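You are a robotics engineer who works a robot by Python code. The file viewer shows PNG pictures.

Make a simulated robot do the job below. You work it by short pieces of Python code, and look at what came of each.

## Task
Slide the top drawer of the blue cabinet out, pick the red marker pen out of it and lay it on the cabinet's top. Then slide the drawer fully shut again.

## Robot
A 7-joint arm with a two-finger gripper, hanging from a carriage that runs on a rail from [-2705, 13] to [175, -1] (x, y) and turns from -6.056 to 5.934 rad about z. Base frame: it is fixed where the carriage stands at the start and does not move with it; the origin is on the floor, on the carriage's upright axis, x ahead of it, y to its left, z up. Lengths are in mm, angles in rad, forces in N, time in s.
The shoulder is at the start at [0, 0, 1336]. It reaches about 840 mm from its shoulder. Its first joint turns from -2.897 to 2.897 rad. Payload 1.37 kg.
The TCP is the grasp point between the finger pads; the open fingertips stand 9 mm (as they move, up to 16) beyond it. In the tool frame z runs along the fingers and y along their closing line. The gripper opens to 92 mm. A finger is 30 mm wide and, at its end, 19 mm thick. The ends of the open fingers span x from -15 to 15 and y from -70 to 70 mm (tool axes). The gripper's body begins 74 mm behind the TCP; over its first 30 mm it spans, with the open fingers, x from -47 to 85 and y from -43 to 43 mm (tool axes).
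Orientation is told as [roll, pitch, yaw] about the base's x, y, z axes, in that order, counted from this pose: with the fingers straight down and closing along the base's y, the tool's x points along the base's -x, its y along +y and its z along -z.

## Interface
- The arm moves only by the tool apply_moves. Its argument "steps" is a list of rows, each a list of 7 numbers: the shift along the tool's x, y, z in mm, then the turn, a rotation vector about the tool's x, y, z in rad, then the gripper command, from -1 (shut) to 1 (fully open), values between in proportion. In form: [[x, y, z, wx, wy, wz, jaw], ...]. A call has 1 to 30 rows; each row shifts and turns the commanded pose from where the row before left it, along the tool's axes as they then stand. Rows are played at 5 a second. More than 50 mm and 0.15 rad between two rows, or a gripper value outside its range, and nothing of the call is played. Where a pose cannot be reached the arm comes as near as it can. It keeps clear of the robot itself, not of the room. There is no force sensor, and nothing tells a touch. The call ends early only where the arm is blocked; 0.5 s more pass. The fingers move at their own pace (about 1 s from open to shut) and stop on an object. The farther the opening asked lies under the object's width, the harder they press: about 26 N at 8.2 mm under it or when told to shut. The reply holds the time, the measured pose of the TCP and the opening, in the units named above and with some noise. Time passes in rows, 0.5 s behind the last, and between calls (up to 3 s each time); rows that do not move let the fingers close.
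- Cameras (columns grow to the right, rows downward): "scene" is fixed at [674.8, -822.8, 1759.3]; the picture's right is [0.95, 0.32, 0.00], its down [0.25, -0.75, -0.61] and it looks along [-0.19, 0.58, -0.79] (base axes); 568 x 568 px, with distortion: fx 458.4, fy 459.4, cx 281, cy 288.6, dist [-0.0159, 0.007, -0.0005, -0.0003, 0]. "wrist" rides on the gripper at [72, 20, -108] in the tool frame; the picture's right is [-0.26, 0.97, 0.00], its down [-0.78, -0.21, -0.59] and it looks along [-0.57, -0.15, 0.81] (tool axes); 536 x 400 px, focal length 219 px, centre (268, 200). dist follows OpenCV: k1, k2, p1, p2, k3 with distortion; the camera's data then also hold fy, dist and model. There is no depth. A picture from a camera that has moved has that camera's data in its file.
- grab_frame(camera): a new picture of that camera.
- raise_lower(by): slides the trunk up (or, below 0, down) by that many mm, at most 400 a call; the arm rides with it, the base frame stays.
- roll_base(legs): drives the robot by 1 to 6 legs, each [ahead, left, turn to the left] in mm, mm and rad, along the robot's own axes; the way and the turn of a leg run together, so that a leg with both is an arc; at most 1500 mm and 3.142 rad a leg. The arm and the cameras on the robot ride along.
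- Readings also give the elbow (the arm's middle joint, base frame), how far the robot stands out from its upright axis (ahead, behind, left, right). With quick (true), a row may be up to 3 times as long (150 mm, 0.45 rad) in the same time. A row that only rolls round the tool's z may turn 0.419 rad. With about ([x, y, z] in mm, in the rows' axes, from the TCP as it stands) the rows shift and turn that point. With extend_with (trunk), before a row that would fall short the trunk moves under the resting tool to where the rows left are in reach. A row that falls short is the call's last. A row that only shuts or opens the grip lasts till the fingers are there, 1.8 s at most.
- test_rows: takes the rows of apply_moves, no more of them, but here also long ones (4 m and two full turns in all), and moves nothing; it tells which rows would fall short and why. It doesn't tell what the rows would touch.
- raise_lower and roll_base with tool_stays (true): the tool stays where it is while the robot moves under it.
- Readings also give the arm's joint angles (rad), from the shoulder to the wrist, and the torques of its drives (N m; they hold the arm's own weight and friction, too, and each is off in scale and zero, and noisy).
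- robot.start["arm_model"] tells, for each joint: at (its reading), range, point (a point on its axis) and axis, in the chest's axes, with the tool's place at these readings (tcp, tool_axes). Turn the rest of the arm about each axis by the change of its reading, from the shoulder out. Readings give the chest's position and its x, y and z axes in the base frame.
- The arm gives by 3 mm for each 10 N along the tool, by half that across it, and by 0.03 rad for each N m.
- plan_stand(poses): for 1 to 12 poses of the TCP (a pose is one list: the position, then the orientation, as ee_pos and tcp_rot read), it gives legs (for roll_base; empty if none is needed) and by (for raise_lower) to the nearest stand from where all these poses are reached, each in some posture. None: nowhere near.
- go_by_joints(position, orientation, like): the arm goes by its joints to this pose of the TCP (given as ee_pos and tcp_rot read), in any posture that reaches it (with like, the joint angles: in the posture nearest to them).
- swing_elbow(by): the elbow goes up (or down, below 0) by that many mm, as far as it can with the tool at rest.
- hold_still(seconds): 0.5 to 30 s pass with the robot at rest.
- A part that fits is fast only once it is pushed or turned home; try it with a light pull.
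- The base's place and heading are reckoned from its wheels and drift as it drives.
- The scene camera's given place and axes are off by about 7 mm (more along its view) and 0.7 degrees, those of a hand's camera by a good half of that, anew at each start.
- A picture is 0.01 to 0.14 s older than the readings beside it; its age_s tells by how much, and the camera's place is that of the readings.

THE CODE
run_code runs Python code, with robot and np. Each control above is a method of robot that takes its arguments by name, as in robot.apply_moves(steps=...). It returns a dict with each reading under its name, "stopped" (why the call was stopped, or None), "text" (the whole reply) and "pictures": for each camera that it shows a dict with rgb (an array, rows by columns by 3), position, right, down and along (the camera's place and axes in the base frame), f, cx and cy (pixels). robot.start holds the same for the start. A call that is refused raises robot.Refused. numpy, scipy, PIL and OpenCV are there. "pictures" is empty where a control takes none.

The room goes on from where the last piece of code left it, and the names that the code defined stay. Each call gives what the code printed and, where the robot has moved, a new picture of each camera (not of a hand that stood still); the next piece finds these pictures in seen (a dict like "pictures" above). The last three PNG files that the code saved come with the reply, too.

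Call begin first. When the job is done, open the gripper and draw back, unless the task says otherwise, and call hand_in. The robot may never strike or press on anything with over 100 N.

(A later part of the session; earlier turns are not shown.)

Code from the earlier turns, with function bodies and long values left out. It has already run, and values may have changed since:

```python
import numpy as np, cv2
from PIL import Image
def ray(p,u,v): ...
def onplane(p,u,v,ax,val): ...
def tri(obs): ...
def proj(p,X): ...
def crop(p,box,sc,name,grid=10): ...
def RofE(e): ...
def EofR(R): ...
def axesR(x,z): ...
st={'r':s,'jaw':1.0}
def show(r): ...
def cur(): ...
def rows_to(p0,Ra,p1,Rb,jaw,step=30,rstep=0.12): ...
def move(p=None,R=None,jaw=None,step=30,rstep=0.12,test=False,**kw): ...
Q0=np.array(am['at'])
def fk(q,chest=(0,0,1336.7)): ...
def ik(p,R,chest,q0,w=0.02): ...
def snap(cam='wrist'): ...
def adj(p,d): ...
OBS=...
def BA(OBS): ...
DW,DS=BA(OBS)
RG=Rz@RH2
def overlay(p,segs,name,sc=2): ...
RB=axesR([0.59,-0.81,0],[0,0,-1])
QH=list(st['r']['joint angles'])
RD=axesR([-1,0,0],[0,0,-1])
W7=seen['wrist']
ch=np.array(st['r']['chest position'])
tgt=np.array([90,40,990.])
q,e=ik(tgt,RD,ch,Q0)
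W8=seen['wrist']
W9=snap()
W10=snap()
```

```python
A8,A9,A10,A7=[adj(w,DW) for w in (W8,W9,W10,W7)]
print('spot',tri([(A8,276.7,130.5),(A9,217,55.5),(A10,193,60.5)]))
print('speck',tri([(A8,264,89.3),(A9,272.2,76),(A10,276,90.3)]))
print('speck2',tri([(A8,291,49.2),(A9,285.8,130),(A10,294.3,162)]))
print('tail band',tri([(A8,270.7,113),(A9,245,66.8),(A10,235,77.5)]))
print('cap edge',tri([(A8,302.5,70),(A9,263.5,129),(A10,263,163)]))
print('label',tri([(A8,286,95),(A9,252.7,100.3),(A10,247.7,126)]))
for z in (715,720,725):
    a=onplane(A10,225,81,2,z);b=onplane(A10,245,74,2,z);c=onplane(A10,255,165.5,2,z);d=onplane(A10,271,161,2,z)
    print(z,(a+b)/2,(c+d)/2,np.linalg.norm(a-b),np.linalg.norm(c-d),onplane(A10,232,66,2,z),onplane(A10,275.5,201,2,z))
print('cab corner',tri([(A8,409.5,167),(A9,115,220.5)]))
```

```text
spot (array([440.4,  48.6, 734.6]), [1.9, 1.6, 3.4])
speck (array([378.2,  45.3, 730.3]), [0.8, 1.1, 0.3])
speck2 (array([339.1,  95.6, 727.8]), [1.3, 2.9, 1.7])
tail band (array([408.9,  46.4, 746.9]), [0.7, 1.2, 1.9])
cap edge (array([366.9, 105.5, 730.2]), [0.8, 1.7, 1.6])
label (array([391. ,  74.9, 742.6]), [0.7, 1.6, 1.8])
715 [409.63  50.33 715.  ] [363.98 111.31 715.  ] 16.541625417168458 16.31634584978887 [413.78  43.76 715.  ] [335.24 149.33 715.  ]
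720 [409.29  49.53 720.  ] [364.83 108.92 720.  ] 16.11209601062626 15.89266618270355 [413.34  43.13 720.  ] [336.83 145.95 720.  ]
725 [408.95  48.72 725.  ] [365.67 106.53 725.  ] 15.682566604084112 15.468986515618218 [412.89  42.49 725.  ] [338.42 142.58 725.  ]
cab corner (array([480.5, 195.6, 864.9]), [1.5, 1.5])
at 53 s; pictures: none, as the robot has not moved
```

```python
move([376,92,850],RB)
move([300,70,840],RD,rstep=0.14)
W11=snap()
RY=axesR([0,1,0],[0,0,-1])
move([370,150,850],RY,rstep=0.14)
W12=snap()
def around(p,X,h,sc,name):
    u,v=proj(adj(p,DW),X).astype(int);crop(p,(max(0,u-h),max(0,v-h),u+h,v+h),sc,name)
around(W11,[385,80,725],70,7,'a.png');around(W12,[385,80,725],70,7,'b.png')
```

```text
t 53.3 pos [374.7, 93.0, 852.2] rot [0.0, 0.002, 2.201] grip 60.5 stop None
  q [-0.464, -0.358, 0.731, 1.306, -0.003, -1.679, -1.737] tau [0.91, 9.45, 10.42, 5.43, -0.98, -0.15, -0.08] elbow [86.0, 16.2, 1074.0] base [50.6, -0.8, 0.005] chest [52.7, -1.2, 1355.7]
t 57.0 pos [300.2, 67.1, 837.1] rot [-0.002, -0.005, 0.003] grip 60.5 stop None
  q [-0.511, -0.648, 0.738, 1.532, -0.003, -1.62, 0.51] tau [0.53, 4.84, 9.24, 5.98, -1.02, -0.16, -0.12] elbow [16.0, -22.4, 1079.0] base [50.6, -0.8, 0.005] chest [52.8, -1.3, 1355.7]
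t 59.8 pos [370.0, 151.3, 850.7] rot [-0.006, 0.0, -1.577] grip 60.5 stop None
  q [-0.616, -0.288, 0.723, 1.26, 0.003, -1.7, 2.192] tau [0.58, 9.43, 11.35, 5.66, -1.14, 0.02, -0.11] elbow [97.1, 32.3, 1074.7] base [50.6, -0.8, 0.005] chest [54.6, 0.0, 1347.7]
at 60 s; pictures: scene, wrist, a.png, b.png
```

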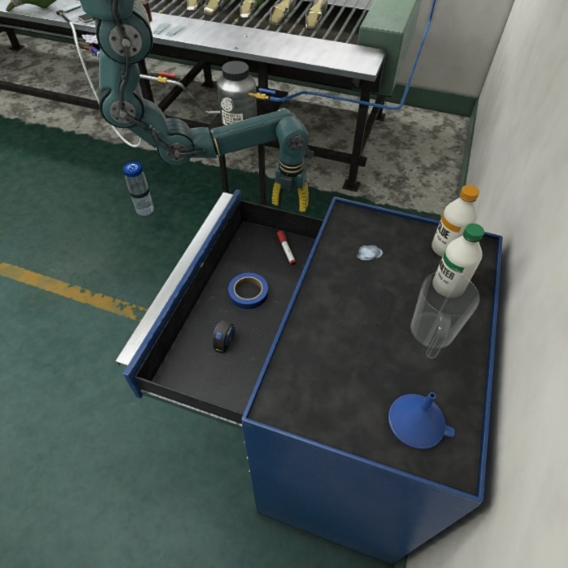

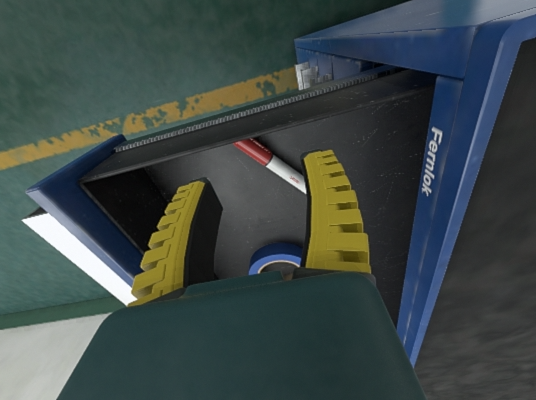

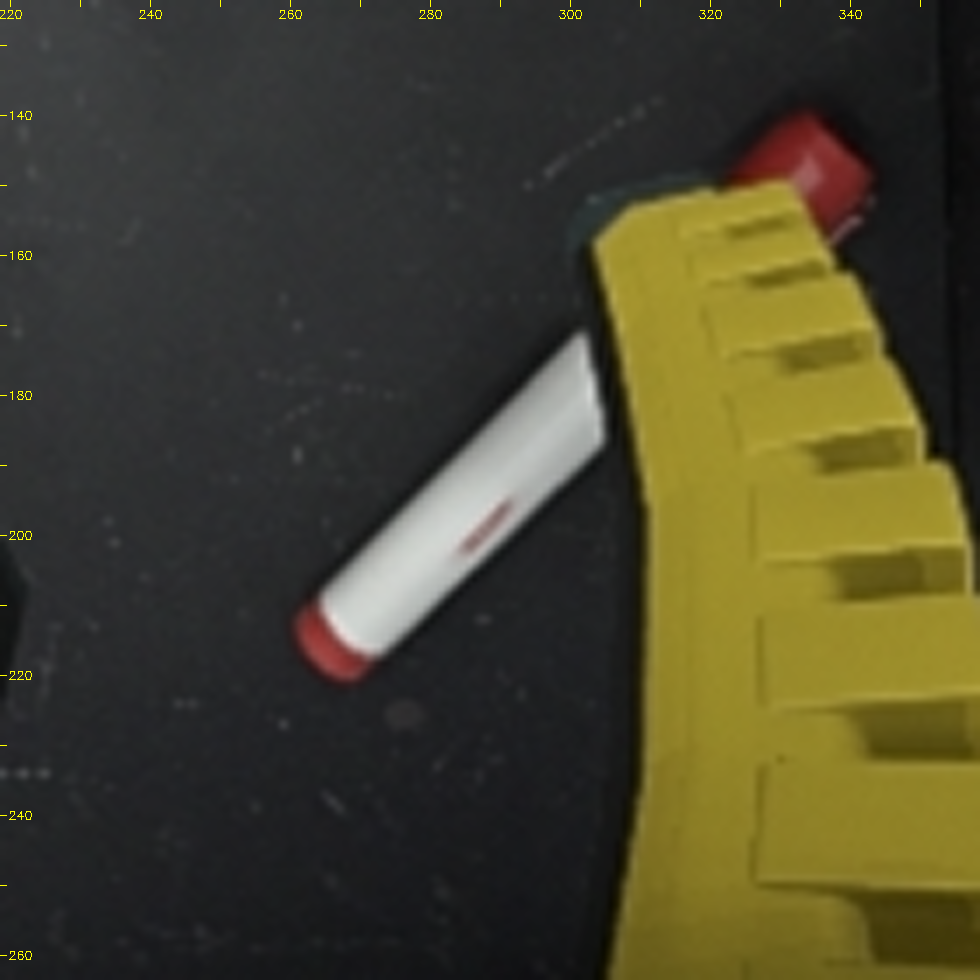

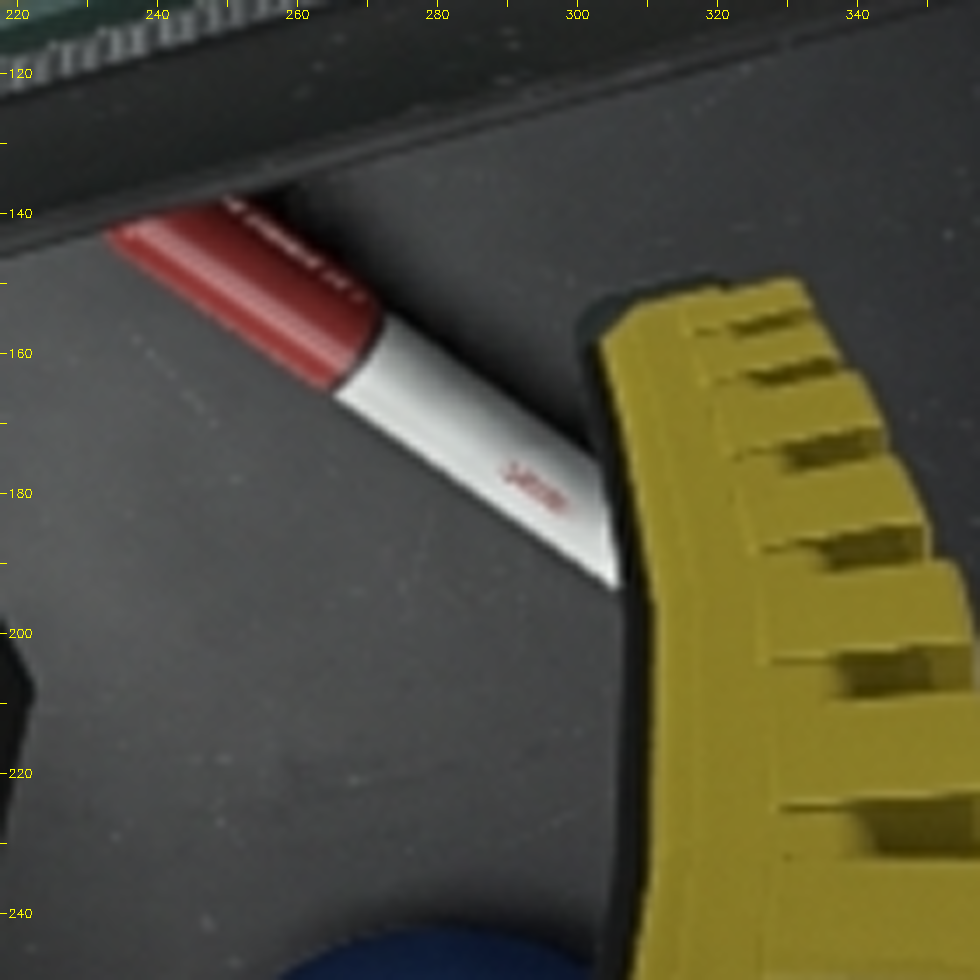

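```python
O2=dict(OBS)
O2.update({
'spot':[(W8,276.7,130.5),(W9,217,55.5),(W10,193,60.5),(W11,276.2,225.5)],
'speck':[(W8,264,89.3),(W9,272.2,76),(W10,276,90.3),(W11,261,188.5)],
'label':[(W8,286,95),(W9,252.7,100.3),(W10,247.7,126),(W11,288,199),(W12,294,179.3)],
'capedge':[(W8,302.5,70),(W9,263.5,129),(W10,263,163),(W12,268.7,160.5)],
'band':[(W8,270.7,113),(W9,245,66.8),(W10,235,77.5),(W11,268.5,213)],
'cab2':[(W8,409.5,167),(W9,115,220.5)],
})
DW2,DS2=BA(O2)
A11,A12=adj(W11,DW),adj(W12,DW)
print(tri([(A9,252.7,100.3),(A10,247.7,126),(A11,288,199),(A12,294,179.3)]))
print(tri([(A9,217,55.5),(A10,193,60.5),(A11,276.2,225.5)]),tri([(A9,272.2,76),(A10,276,90.3),(A11,261,188.5)]))
```

```text
cost 14.031844302429784 dw [ 5.28 -0.62 -5.5 ] [0.1  0.48 0.05] ds [-1.21  1.09 -0.16] [-0.23 -0.25 -0.04]
liptop [451.46 157.9  817.19] [1.54 0.93 0.95]
lipbot [452.17 158.08 794.38] [1.58 0.92 0.98]
root [482.87 156.27 818.59] [1.95 1.03 1.07]
dtop [485.93 181.44 820.1 ] [1.96 1.05 1.08]
dbot [484.14 180.72 698.49] [2.62 1.12 1.86]
l2top [451.27 157.23 690.58] [1.74 0.99 1.52]
l2bot [452.02 157.16 667.94] [1.78 1.03 1.7 ]
cab [487.85 204.51 858.68] [2.02 1.22 1.18]
seam [484.95 183.59 842.49] [1.68 1.03 1.03]
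floorc [490.81 205.21  -0.53] [ 7.74  3.62 17.93]
spot [447.59  49.46 706.89] [1.33 0.97 3.18]
speck [377.93  45.56 706.53] [0.85 0.9  2.86]
label [391.85  77.86 722.7 ] [0.83 0.8  2.46]
capedge [366.06 109.11 716.06] [0.81 0.85 2.56]
band [412.47  47.09 718.09] [1.   0.91 2.89]
cab2 [486.4  205.05 856.15] [2.28 2.69 3.48]
(array([390.7,  78.8, 725.6]), [1.3, 1.3, 2.3, 1.4])
(array([443.5,  50.8, 712.5]), [2.0, 1.3, 1.6]) (array([376.5,  47.1, 712.1]), [1.4, 0.6, 1.7])
at 60 s; pictures: none, as the robot has not moved
```

```python
RB=axesR([0.596,-0.803,0],[0,0,-1])
move([375,92,860],RD,rstep=0.14)
move([381,89,850],RB,rstep=0.14)
move([381,89,790],RB,jaw=0.05,step=20)
move([381,89,745],RB,step=12)
W13=snap()
overlay(adj(W13,DW2),[((412.5,47,717),(366,109,717))],'a.png')
S=snap('scene');crop(S,(230,170,350,300),7,'b.png')
```

```text
t 62.7 pos [374.1, 92.1, 859.8] rot [0.001, 0.0, 0.005] grip 60.5 stop None
  q [-0.461, -0.37, 0.757, 1.342, 0.002, -1.731, 0.457] tau [0.91, 8.76, 10.9, 5.74, -1.05, -0.06, -0.12] elbow [86.5, 14.1, 1072.9] base [50.6, -0.8, 0.005] chest [54.5, 0.0, 1347.7]
t 66.4 pos [382.8, 88.2, 850.0] rot [0.0, -0.002, 2.211] grip 60.5 stop None
  q [-0.438, -0.335, 0.735, 1.299, 0.002, -1.698, -1.772] tau [0.48, 8.9, 10.81, 5.74, -1.11, 0.01, -0.04] elbow [90.5, 16.9, 1068.3] base [50.6, -0.8, 0.005] chest [54.5, -0.1, 1347.7]
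t 67.7 pos [380.7, 89.9, 791.3] rot [0.0, -0.001, 2.21] grip 49.4 stop None
  q [-0.445, -0.272, 0.623, 1.173, 0.002, -1.524, -1.766] tau [0.92, 9.26, 11.02, 5.85, -1.07, -0.02, -0.09] elbow [94.1, 21.3, 1063.2] base [50.6, -0.8, 0.005] chest [54.4, -0.1, 1347.7]
t 68.9 pos [381.3, 88.4, 744.2] rot [0.0, -0.001, 2.21] grip 49.4 stop None
  q [-0.443, -0.182, 0.515, 1.035, 0.002, -1.37, -1.768] tau [0.78, 9.32, 10.36, 5.77, -1.06, 0.01, -0.07] elbow [101.9, 21.7, 1057.4] base [50.6, -0.8, 0.005] chest [54.5, 0.0, 1347.7]
at 69 s; pictures: scene, wrist, a.png, b.png
```

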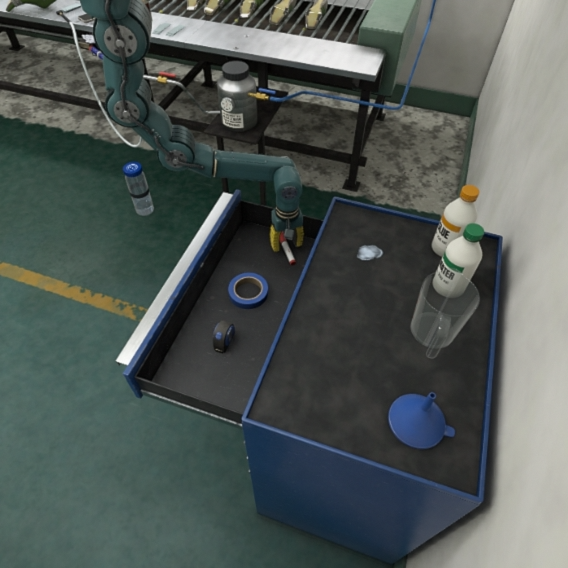

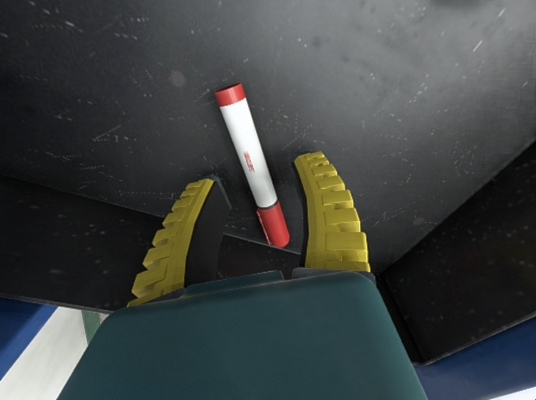

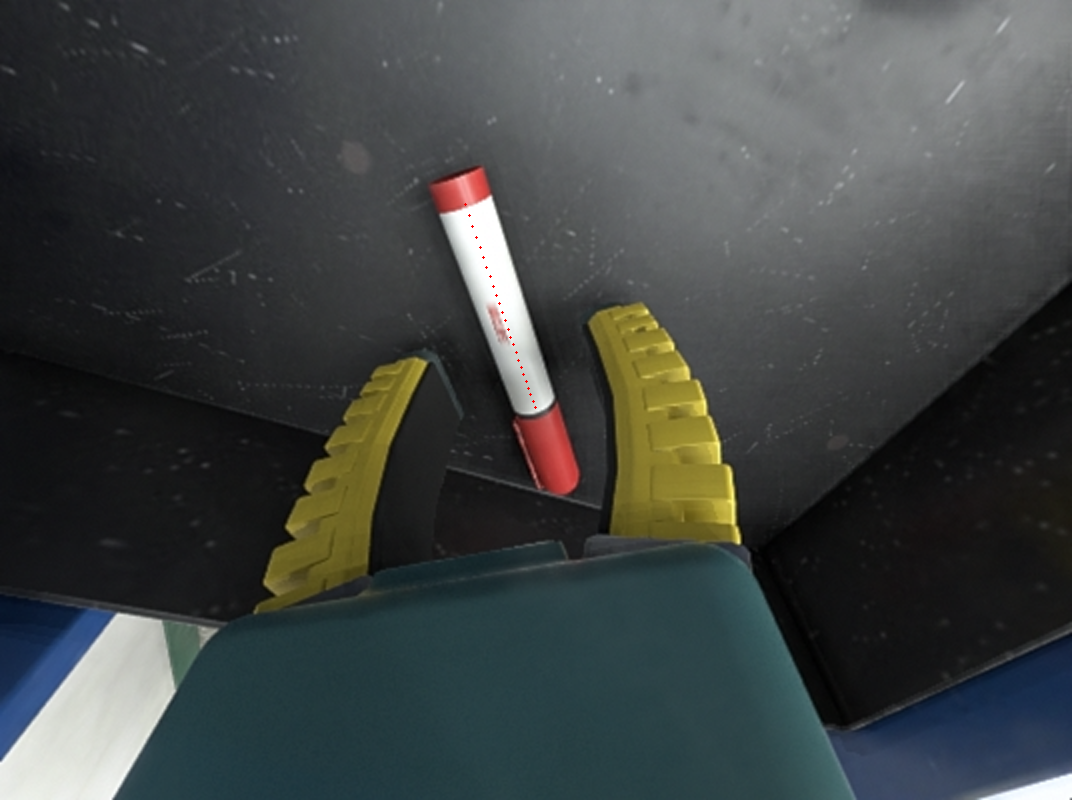

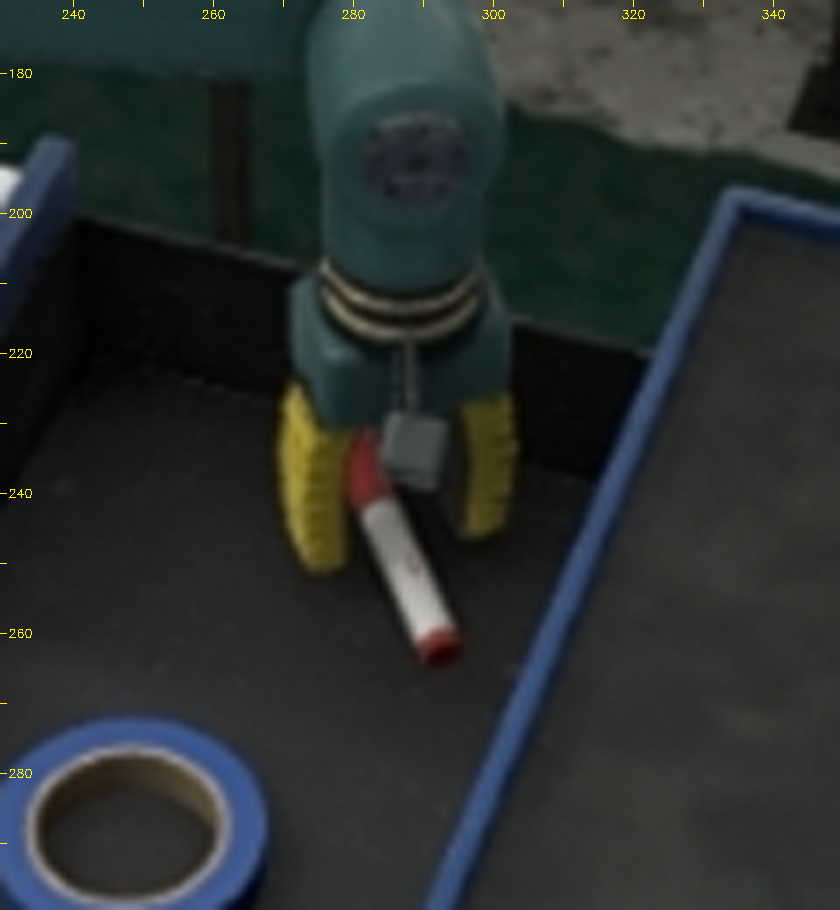

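```python
show(robot.apply_moves(steps=[[0,0,5,0,0,0,0.05]]*2+[[0,0,0,0,0,0,0.05]]))
for i in range(3):
    show(robot.apply_moves(steps=[[0,0,4,0,0,0,0.05],[0,0,0,0,0,0,0.05]]))
W14=snap()
crop(W14,(150,80,380,300),5,'a.png')
```

```text
t 69.5 pos [381.1, 88.8, 733.9] rot [0.0, -0.001, 2.21] grip 49.4 stop None
  q [-0.443, -0.162, 0.492, 1.007, 0.002, -1.339, -1.768] tau [0.78, 9.5, 10.44, 5.79, -1.08, -0.05, -0.06] elbow [106.1, 24.4, 1055.9] base [50.6, -0.8, 0.005] chest [54.5, 0.0, 1347.7]
t 70.2 pos [381.4, 88.9, 729.8] rot [0.0, -0.001, 2.21] grip 49.4 stop None
  q [-0.443, -0.155, 0.482, 0.997, 0.002, -1.323, -1.768] tau [0.72, 10.01, 9.8, 5.05, -1.05, -0.03, -0.08] elbow [106.1, 24.4, 1055.9] base [50.6, -0.8, 0.005] chest [54.6, 0.0, 1347.7]
t 70.9 pos [380.7, 88.3, 726.2] rot [0.0, -0.001, 2.21] grip 49.4 stop None
  q [-0.443, -0.147, 0.475, 0.986, 0.002, -1.312, -1.768] tau [0.76, 10.11, 9.86, 4.89, -1.04, 0.0, -0.06] elbow [109.8, 25.2, 1057.9] base [50.6, -0.8, 0.005] chest [54.5, 0.0, 1347.7]
t 71.5 pos [380.4, 89.1, 722.1] rot [0.0, -0.001, 2.21] grip 49.4 stop None
  q [-0.443, -0.138, 0.464, 0.972, 0.002, -1.3, -1.768] tau [0.7, 10.39, 9.06, 4.53, -1.04, 0.12, -0.04] elbow [111.4, 24.3, 1058.4] base [50.6, -0.8, 0.005] chest [54.5, 0.0, 1347.7]
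at 72 s; pictures: scene, wrist, a.png
```

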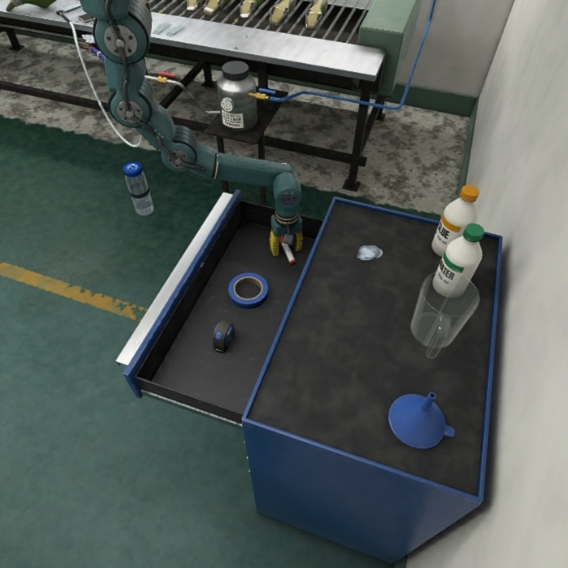

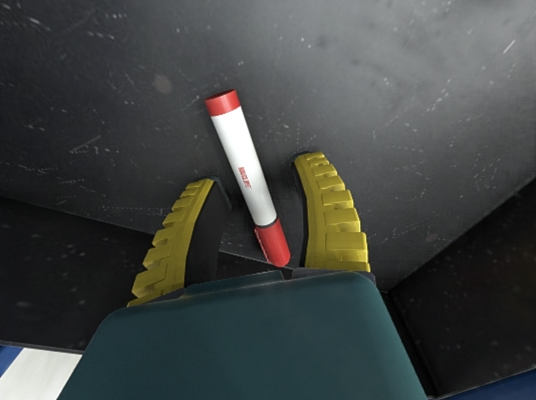

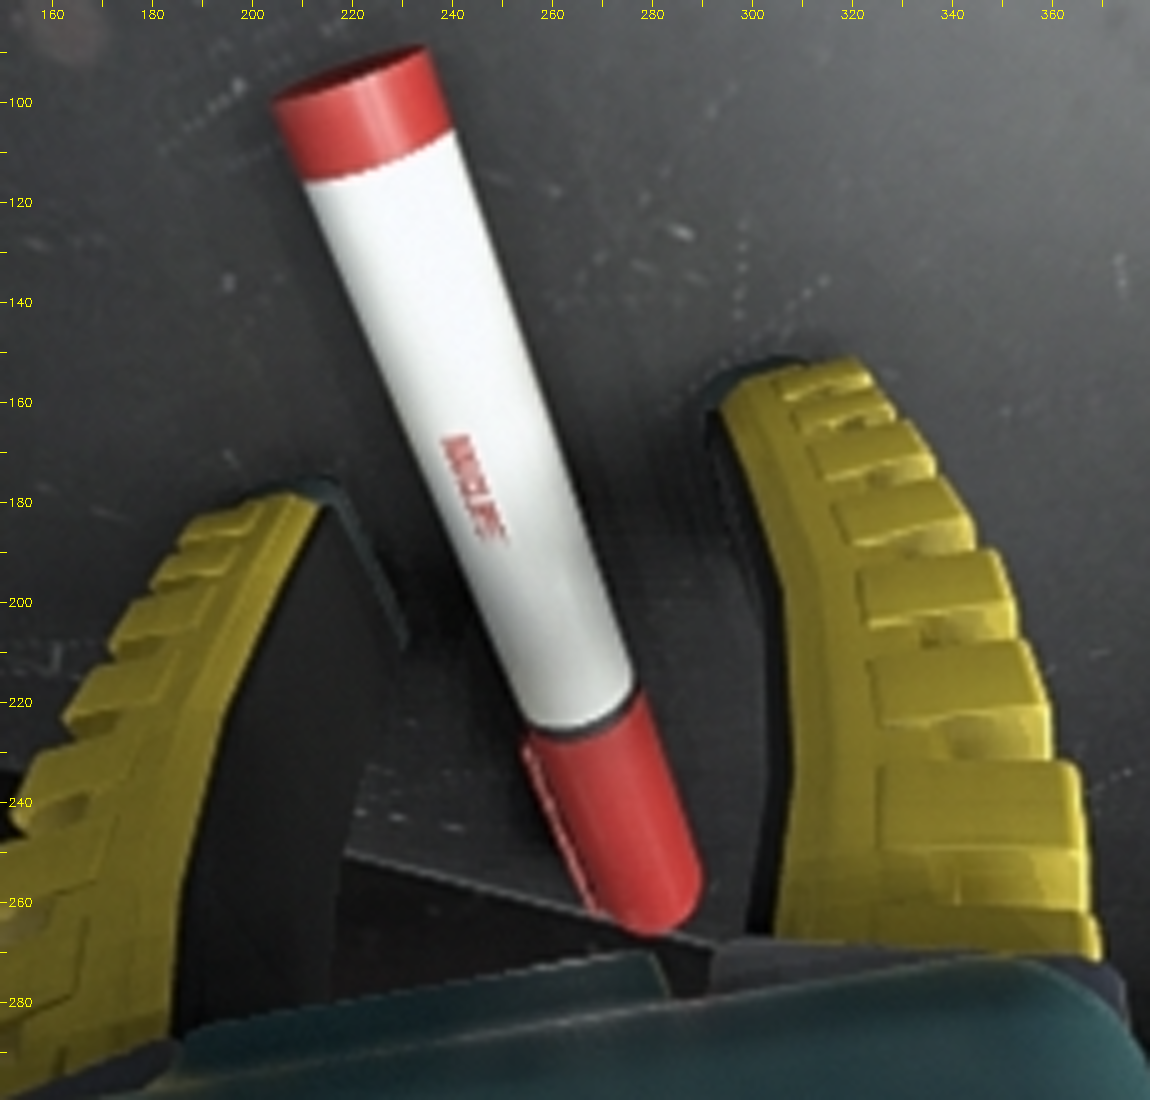

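```python
st['jaw']=-1
show(robot.apply_moves(steps=[[0,0,-1,0,0,0,-0.2],[0,0,0,0,0,0,-0.4],[0,0,0,0,0,0,-0.6],[0,0,0,0,0,0,-0.8],[0,0,0,0,0,0,-1],[0,0,0,0,0,0,-1]]))
W15=snap();crop(W15,(150,80,380,300),4,'a.png');PG=cur()[0]
show(robot.apply_moves(steps=[[0,0,-5,0,0,0,-1]]*5))
W16=snap();crop(W16,(150,80,380,300),4,'b.png')
```

```text
t 74.0 pos [381.2, 87.6, 723.4] rot [0.0, -0.001, 2.21] grip 9.7 stop None
  q [-0.443, -0.141, 0.469, 0.979, 0.002, -1.306, -1.766] tau [0.78, 9.28, 8.92, 4.32, -0.9, 0.21, -0.07] elbow [110.5, 26.5, 1057.3] base [50.6, -0.8, 0.005] chest [54.4, 0.0, 1347.8]
t 75.5 pos [381.1, 88.1, 748.4] rot [0.0, 0.001, 2.21] grip 9.4 stop None
  q [-0.442, -0.192, 0.525, 1.051, 0.002, -1.384, -1.768] tau [0.35, 10.45, 10.16, 5.2, -1.02, -0.09, -0.01] elbow [102.9, 23.4, 1056.0] base [50.6, -0.8, 0.005] chest [54.5, -0.1, 1347.7]
at 75 s; pictures: scene, wrist, a.png, b.png
```

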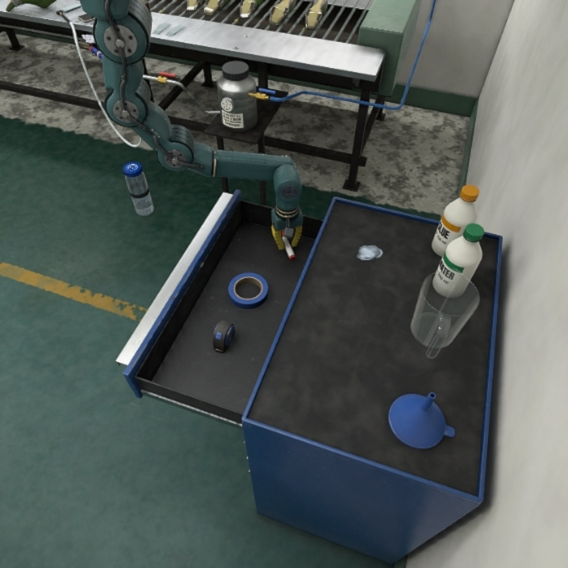

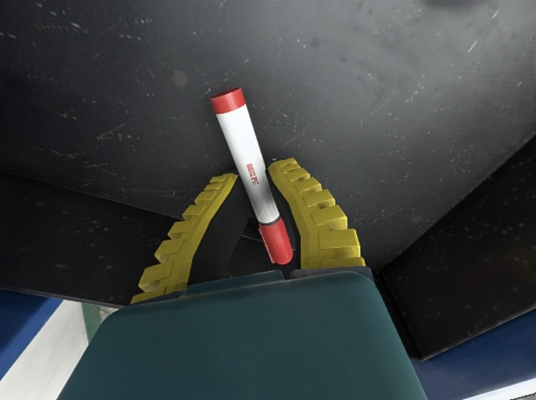

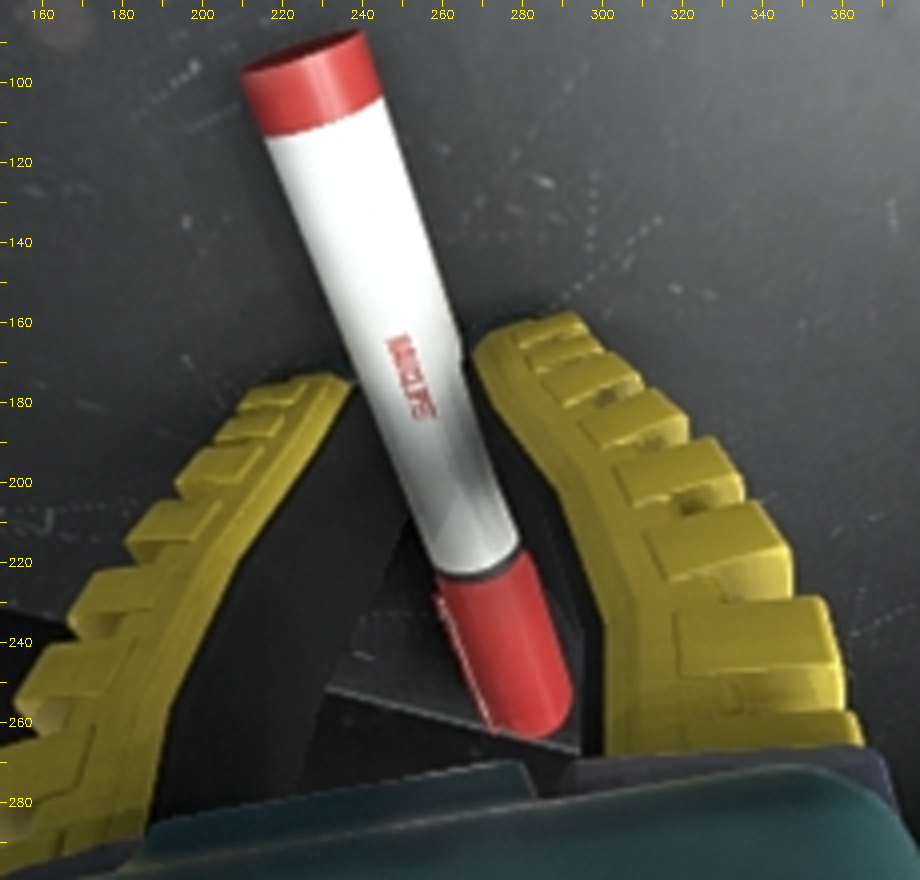

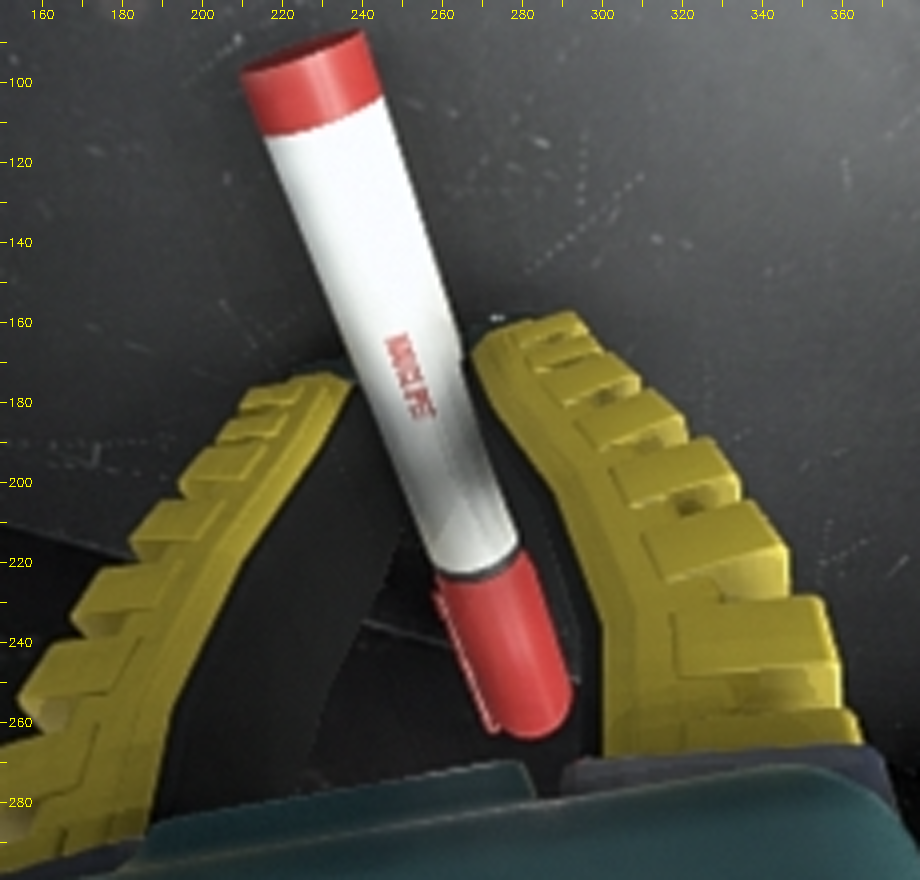

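```python
move([381,88,930],RB,step=20)
W17=snap()
move([590,-150,930],RB,test=True)
move([560,-60,925],RB,step=25)
W18=snap()
move([600,-160,905],RB,step=25)
W19=snap()
for n,w in (('a',W18),('b',W19)):
    im=np.clip(w['rgb'].astype(float)*1.8,0,255).astype(np.uint8)
    Image.fromarray(cv2.resize(im,None,fx=2,fy=2,interpolation=cv2.INTER_CUBIC)).save(n+'.png')
```

```text
t 78.0 pos [380.6, 88.3, 929.9] rot [-0.002, 0.001, 2.21] grip 9.4 stop None
  q [-0.442, -0.375, 0.878, 1.426, 0.002, -1.929, -1.768] tau [0.89, 9.87, 11.49, 5.56, -1.01, -0.18, -0.11] elbow [96.8, 22.3, 1082.7] base [50.6, -0.8, 0.005] chest [54.5, 0.0, 1347.7]
every row is in reach
t 81.0 pos [561.5, -58.0, 924.4] rot [0.0, 0.001, 2.21] grip 9.4 stop None
  q [-0.005, 0.429, 0.541, 0.721, 0.0, -1.691, -2.204] tau [0.68, 18.32, 13.35, 5.74, -1.08, -0.13, -0.07] elbow [267.5, -1.1, 1149.7] base [50.6, -0.8, 0.005] chest [54.6, 0.0, 1347.7]
t 82.5 pos [598.1, -160.7, 905.5] rot [-0.001, -0.002, 2.213] grip 7.7 stop None
  q [0.182, 1.056, 0.002, 0.295, 0.002, -1.354, -2.393] tau [0.81, 21.6, 13.15, 5.66, -1.14, -0.03, -0.06] elbow [337.7, -50.2, 1225.9] base [50.6, -0.8, 0.005] chest [54.5, -0.2, 1347.7]
at 83 s; pictures: scene, wrist, a.png, b.png
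```

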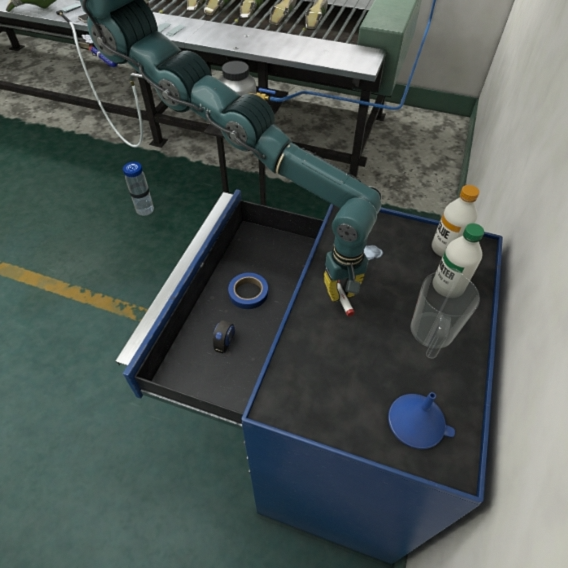

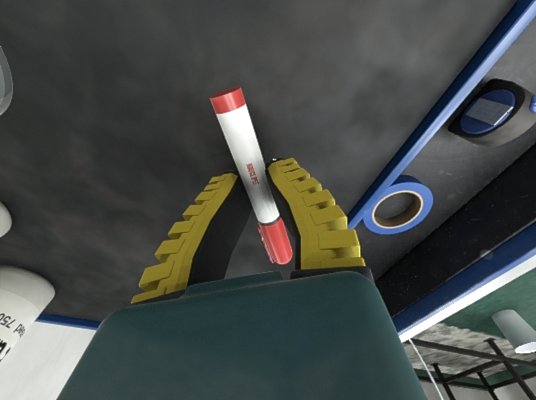

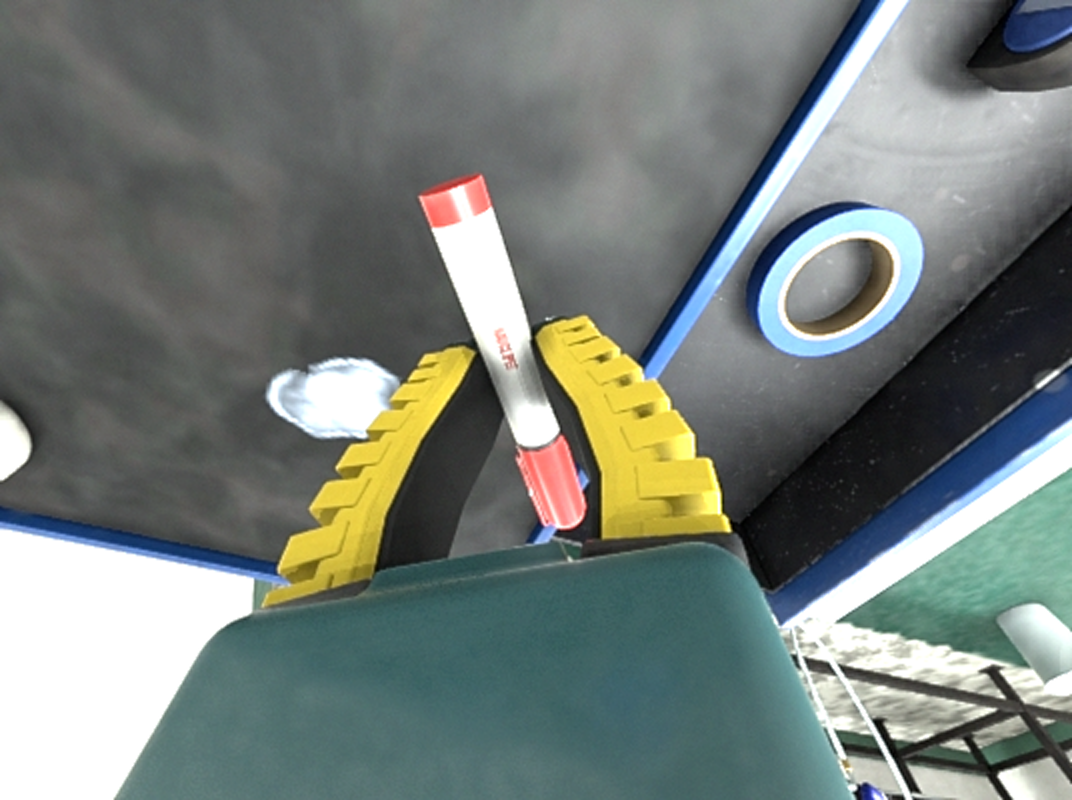

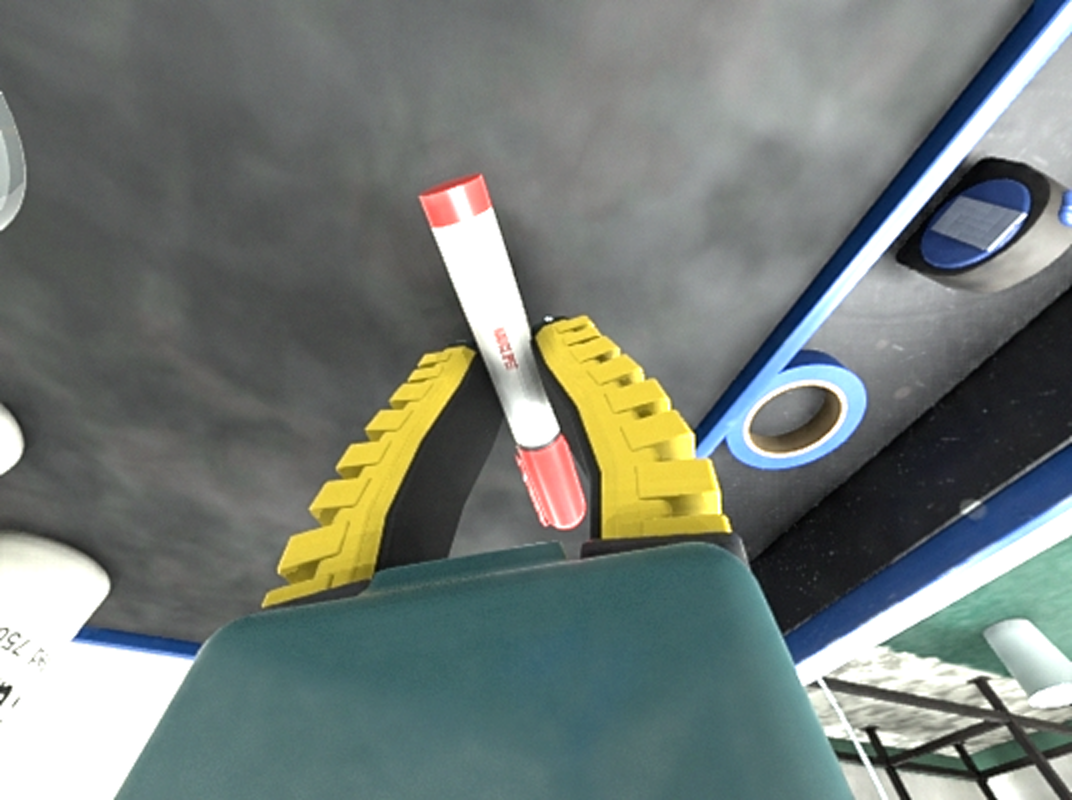

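```python
A19=adj(W19,DW2)
row=100
print([(u,tuple(int(c) for c in W19['rgb'][row,u])) for u in range(434,470)])
def band(w,row,u0,u1):
    px=w['rgb'][row].astype(float);bl=px[:,2]-px[:,0]
    us=[u for u in range(u0,u1) if bl[u]>18]
    g=np.diff(px[:,1]);ui=us[0]+2+np.argmax(g[us[0]+2:us[-1]-2])+0.5
    return us[0]-0.5,ui,us[-1]+0.5
for row,u0,u1 in ((40,470,530),(100,425,470),(150,385,430)):
    a,b,c=band(W19,row,u0,u1)
    T=onplane(A19,b,row,2,858);print(row,a,b,c,T,onplane(A19,c,row,2,858),onplane(A19,a,row,0,T[0]))
show(robot.raise_lower(by=-80,tool_stays=True))
```

```text
[(434, (58, 59, 59)), (435, (58, 59, 59)), (436, (56, 57, 58)), (437, (40, 43, 47)), (438, (13, 19, 28)), (439, (4, 12, 26)), (440, (6, 16, 32)), (441, (9, 21, 39)), (442, (9, 22, 42)), (443, (8, 22, 42)), (444, (8, 22, 44)), (445, (8, 23, 45)), (446, (10, 24, 46)), (447, (9, 25, 48)), (448, (6, 23, 48)), (449, (12, 30, 60)), (450, (49, 69, 104)), (451, (91, 112, 151)), (452, (130, 153, 193)), (453, (146, 169, 210)), (454, (144, 166, 207)), (455, (139, 161, 202)), (456, (139, 161, 203)), (457, (142, 164, 206)), (458, (145, 166, 208)), (459, (150, 170, 211)), (460, (156, 176, 217)), (461, (167, 186, 225)), (462, (164, 181, 214)), (463, (96, 108, 133)), (464, (26, 33, 49)), (465, (14, 17, 24)), (466, (20, 22, 24)), (467, (23, 23, 24)), (468, (20, 20, 20)), (469, (22, 23, 23))]
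40 486.5 501.5 515.5 [ 492.99 -289.43  858.  ] [ 485.25 -292.51  858.  ] [ 492.99 -289.43  847.1 ]
100 438.5 450.5 464.5 [ 493.84 -253.66  858.  ] [ 484.94 -257.19  858.  ] [ 493.84 -251.44  847.96]
150 398.5 409.5 421.5 [ 493.67 -214.96  858.  ] [ 484.97 -218.4   858.  ] [ 493.67 -210.09  847.47]
t 85.5 pos [600.8, -161.6, 905.1] rot [0.0, -0.002, 2.212] grip 7.7 stop None
  q [0.18, 0.913, 0.113, 0.55, 0.0, -1.576, -2.391] tau [0.77, 21.81, 13.41, 5.37, -1.07, -0.07, -0.07] elbow [325.4, -46.7, 1161.3] base [50.6, -0.8, 0.005] chest [54.1, -0.3, 1309.3]
at 86 s; pictures: scene, wrist
```

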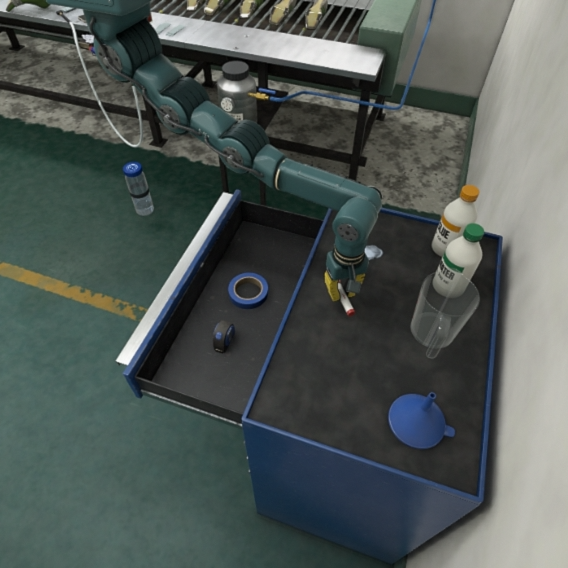

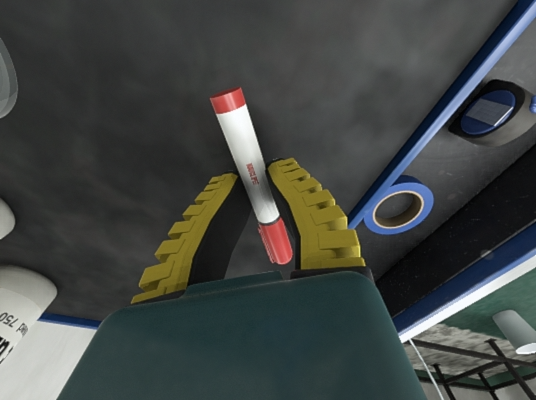

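```python
move([600,-160,876],RB,step=8)
show(robot.apply_moves(steps=[[0,0,2,0,0,0,-1],[0,0,0,0,0,0,-1],[0,0,0,0,0,0,-1]]))
for i in range(5):
    r=show(robot.apply_moves(steps=[[0,0,2.5,0,0,0,-1],[0,0,0,0,0,0,-1]]))
    if r['joint torques'][1]<18.5: break
W20=snap();crop(W20,(150,60,380,300),4,'a.png')
```

```text
t 86.7 pos [598.8, -159.2, 876.6] rot [0.0, -0.002, 2.212] grip 9.2 stop None
  q [0.178, 0.981, 0.019, 0.461, 0.0, -1.461, -2.389] tau [1.08, 21.85, 13.57, 5.96, -1.12, -0.1, -0.09] elbow [327.2, -48.2, 1170.3] base [50.6, -0.8, 0.005] chest [54.0, -0.3, 1309.3]
t 87.4 pos [599.2, -160.0, 874.3] rot [0.0, -0.002, 2.212] grip 8.1 stop None
  q [0.178, 0.995, 0.003, 0.447, 0.0, -1.447, -2.388] tau [0.63, 22.26, 13.19, 5.2, -1.08, -0.02, -0.04] elbow [329.5, -49.7, 1168.5] base [50.6, -0.8, 0.005] chest [54.1, -0.3, 1309.3]
t 88.1 pos [599.8, -158.0, 871.6] rot [0.0, 0.0, 2.212] grip 9.3 stop None
  q [0.178, 1.004, -0.007, 0.436, 0.0, -1.435, -2.388] tau [0.77, 21.45, 13.35, 5.62, -1.1, -0.13, -0.08] elbow [330.5, -50.0, 1168.6] base [50.6, -0.8, 0.005] chest [54.1, -0.3, 1309.3]
t 88.5 pos [599.3, -158.8, 870.5] rot [0.0, -0.002, 2.212] grip 8.2 stop None
  q [0.178, 1.019, -0.023, 0.422, 0.0, -1.421, -2.388] tau [0.87, 22.71, 12.87, 5.13, -1.1, 0.04, -0.07] elbow [330.3, -50.1, 1173.0] base [50.6, -0.8, 0.005] chest [54.1, -0.3, 1309.3]
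t 89.6 pos [599.8, -158.2, 867.5] rot [-0.001, -0.002, 2.21] grip 10.2 stop None
  q [0.178, 1.033, -0.038, 0.408, 0.002, -1.405, -2.389] tau [1.33, 20.11, 11.34, 4.23, -1.07, 0.21, -0.12] elbow [334.7, -52.4, 1176.0] base [50.6, -0.8, 0.005] chest [54.2, -0.2, 1309.4]
t 90.1 pos [599.8, -158.3, 867.2] rot [-0.001, -0.002, 2.21] grip 10.7 stop None
  q [0.18, 1.033, -0.038, 0.408, 0.002, -1.403, -2.389] tau [1.72, 17.95, 10.72, 4.08, -1.05, 0.35, -0.1] elbow [333.3, -51.1, 1171.4] base [50.6, -0.8, 0.005] chest [54.3, -0.1, 1309.4]
at 90 s; pictures: scene, wrist, a.png
```

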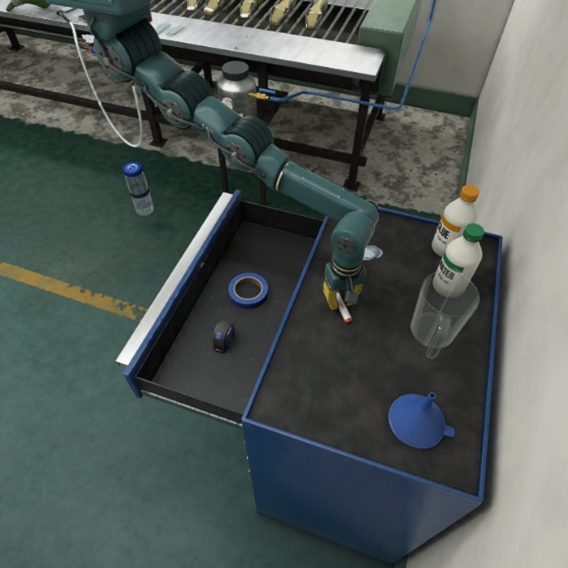

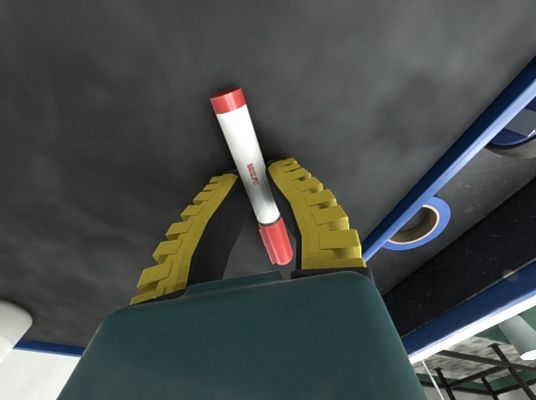

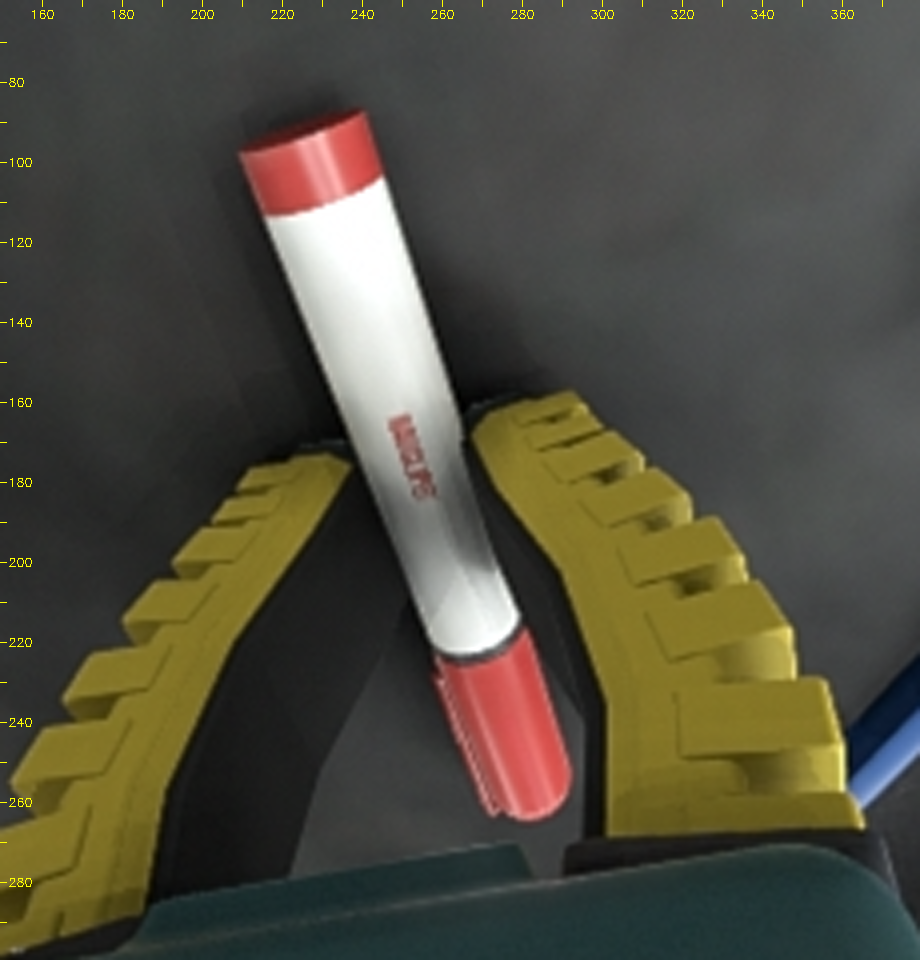

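```python
st['jaw']=0.1
show(robot.apply_moves(steps=[[0,0,-2,0,0,0,-1]]+[[0,0,0,0,0,0,j] for j in (-0.85,-0.75,-0.65,-0.55,-0.4,-0.2,0.1)]))
crop(snap(),(150,60,380,300),3,'a.png')
show(robot.apply_moves(steps=[[0,0,-10,0,0,0,0.1]]*3+[[0,0,-20,0,0,0,0.1]]*3))
```

```text
t 93.6 pos [598.3, -159.6, 867.2] rot [0.001, 0.004, 2.21] grip 51.3 stop None
  q [0.176, 1.007, -0.019, 0.428, -0.003, -1.412, -2.386] tau [0.64, 22.3, 12.74, 5.09, -1.1, -0.08, -0.06] elbow [331.3, -50.2, 1171.0] base [50.6, -0.8, 0.005] chest [54.2, -0.3, 1309.3]
t 95.2 pos [599.4, -159.7, 956.0] rot [0.001, 0.004, 2.21] grip 51.3 stop None
  q [0.176, 0.848, 0.243, 0.644, -0.003, -1.731, -2.388] tau [0.75, 22.12, 13.54, 5.54, -1.04, 0.03, -0.09] elbow [321.2, -47.0, 1167.2] base [50.6, -0.8, 0.005] chest [54.0, -0.3, 1309.3]
at 95 s; pictures: scene, wrist, a.png
```

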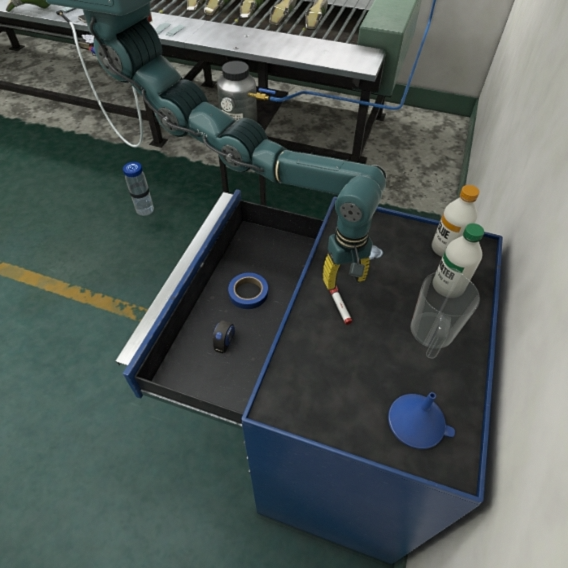

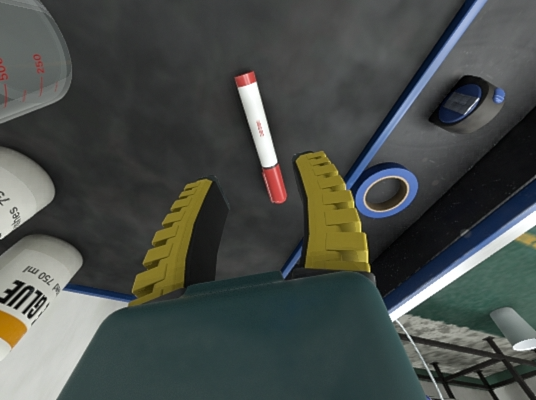

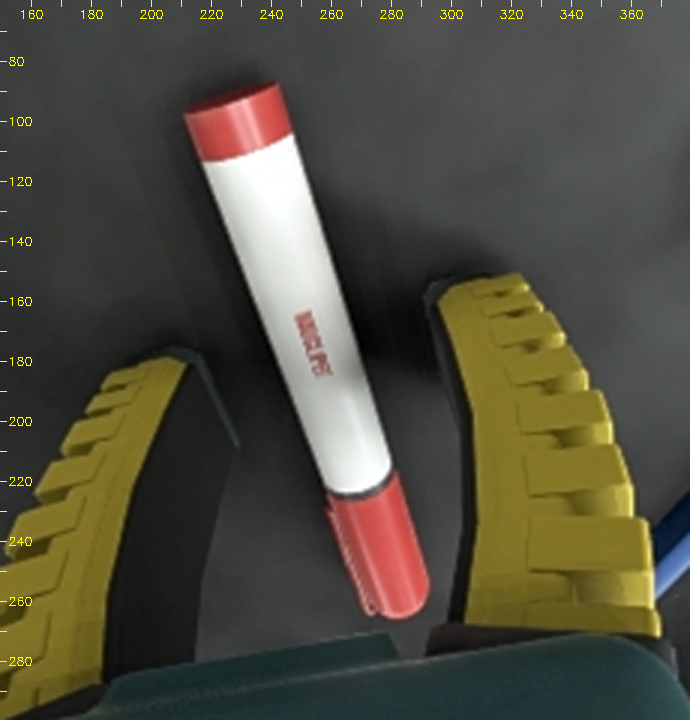

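```python
move([450,-100,980],RD,rstep=0.14)
show(robot.roll_base(legs=[[-305,0,0]]))
show(robot.raise_lower(by=60))
show(robot.go_by_joints(position=[80,-149,1110],orientation=[float(x) for x in EofR(RG)],like=QH))
```

```text
t 98.8 pos [450.0, -99.5, 979.7] rot [0.001, -0.002, -0.003] grip 51.3 stop None
  q [0.098, -0.096, 0.96, 1.168, 0.002, -2.028, -0.094] tau [1.0, 12.5, 12.42, 5.09, -0.82, -0.17, -0.1] elbow [181.3, -10.8, 1108.8] base [50.6, -0.8, 0.005] chest [54.1, 0.2, 1337.1]
t 101.0 pos [144.6, -96.3, 980.9] rot [0.002, -0.001, 0.002] grip 51.3 stop None
  q [0.099, -0.094, 0.956, 1.166, 0.002, -2.028, -0.098] tau [0.86, 13.23, 12.46, 5.42, -1.0, -0.14, -0.04] elbow [-124.3, -8.5, 1103.8] base [-250.3, 0.6, 0.007] chest [-251.7, 1.4, 1335.9]
t 102.3 pos [144.7, -98.6, 1038.1] rot [0.002, -0.001, 0.002] grip 51.3 stop None
  q [0.099, -0.11, 1.005, 1.129, 0.002, -2.026, -0.099] tau [0.7, 13.52, 12.91, 5.56, -0.95, -0.2, -0.1] elbow [-125.3, -10.1, 1168.6] base [-251.4, 0.3, -0.001] chest [-252.0, 1.7, 1391.3]
t 106.3 pos [79.6, -150.1, 1109.5] rot [-1.572, 0.001, 1.565] grip 51.3 stop None
  q [0.894, -0.883, 0.754, 1.491, -1.401, 0.906, -0.271] tau [1.31, 3.2, 8.22, 5.99, 0.78, 0.38, -0.03] elbow [-317.6, 83.2, 1143.9] base [-251.4, 0.3, -0.001] chest [-251.0, 1.5, 1403.1]
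at 106 s; pictures: scene, wrist
```

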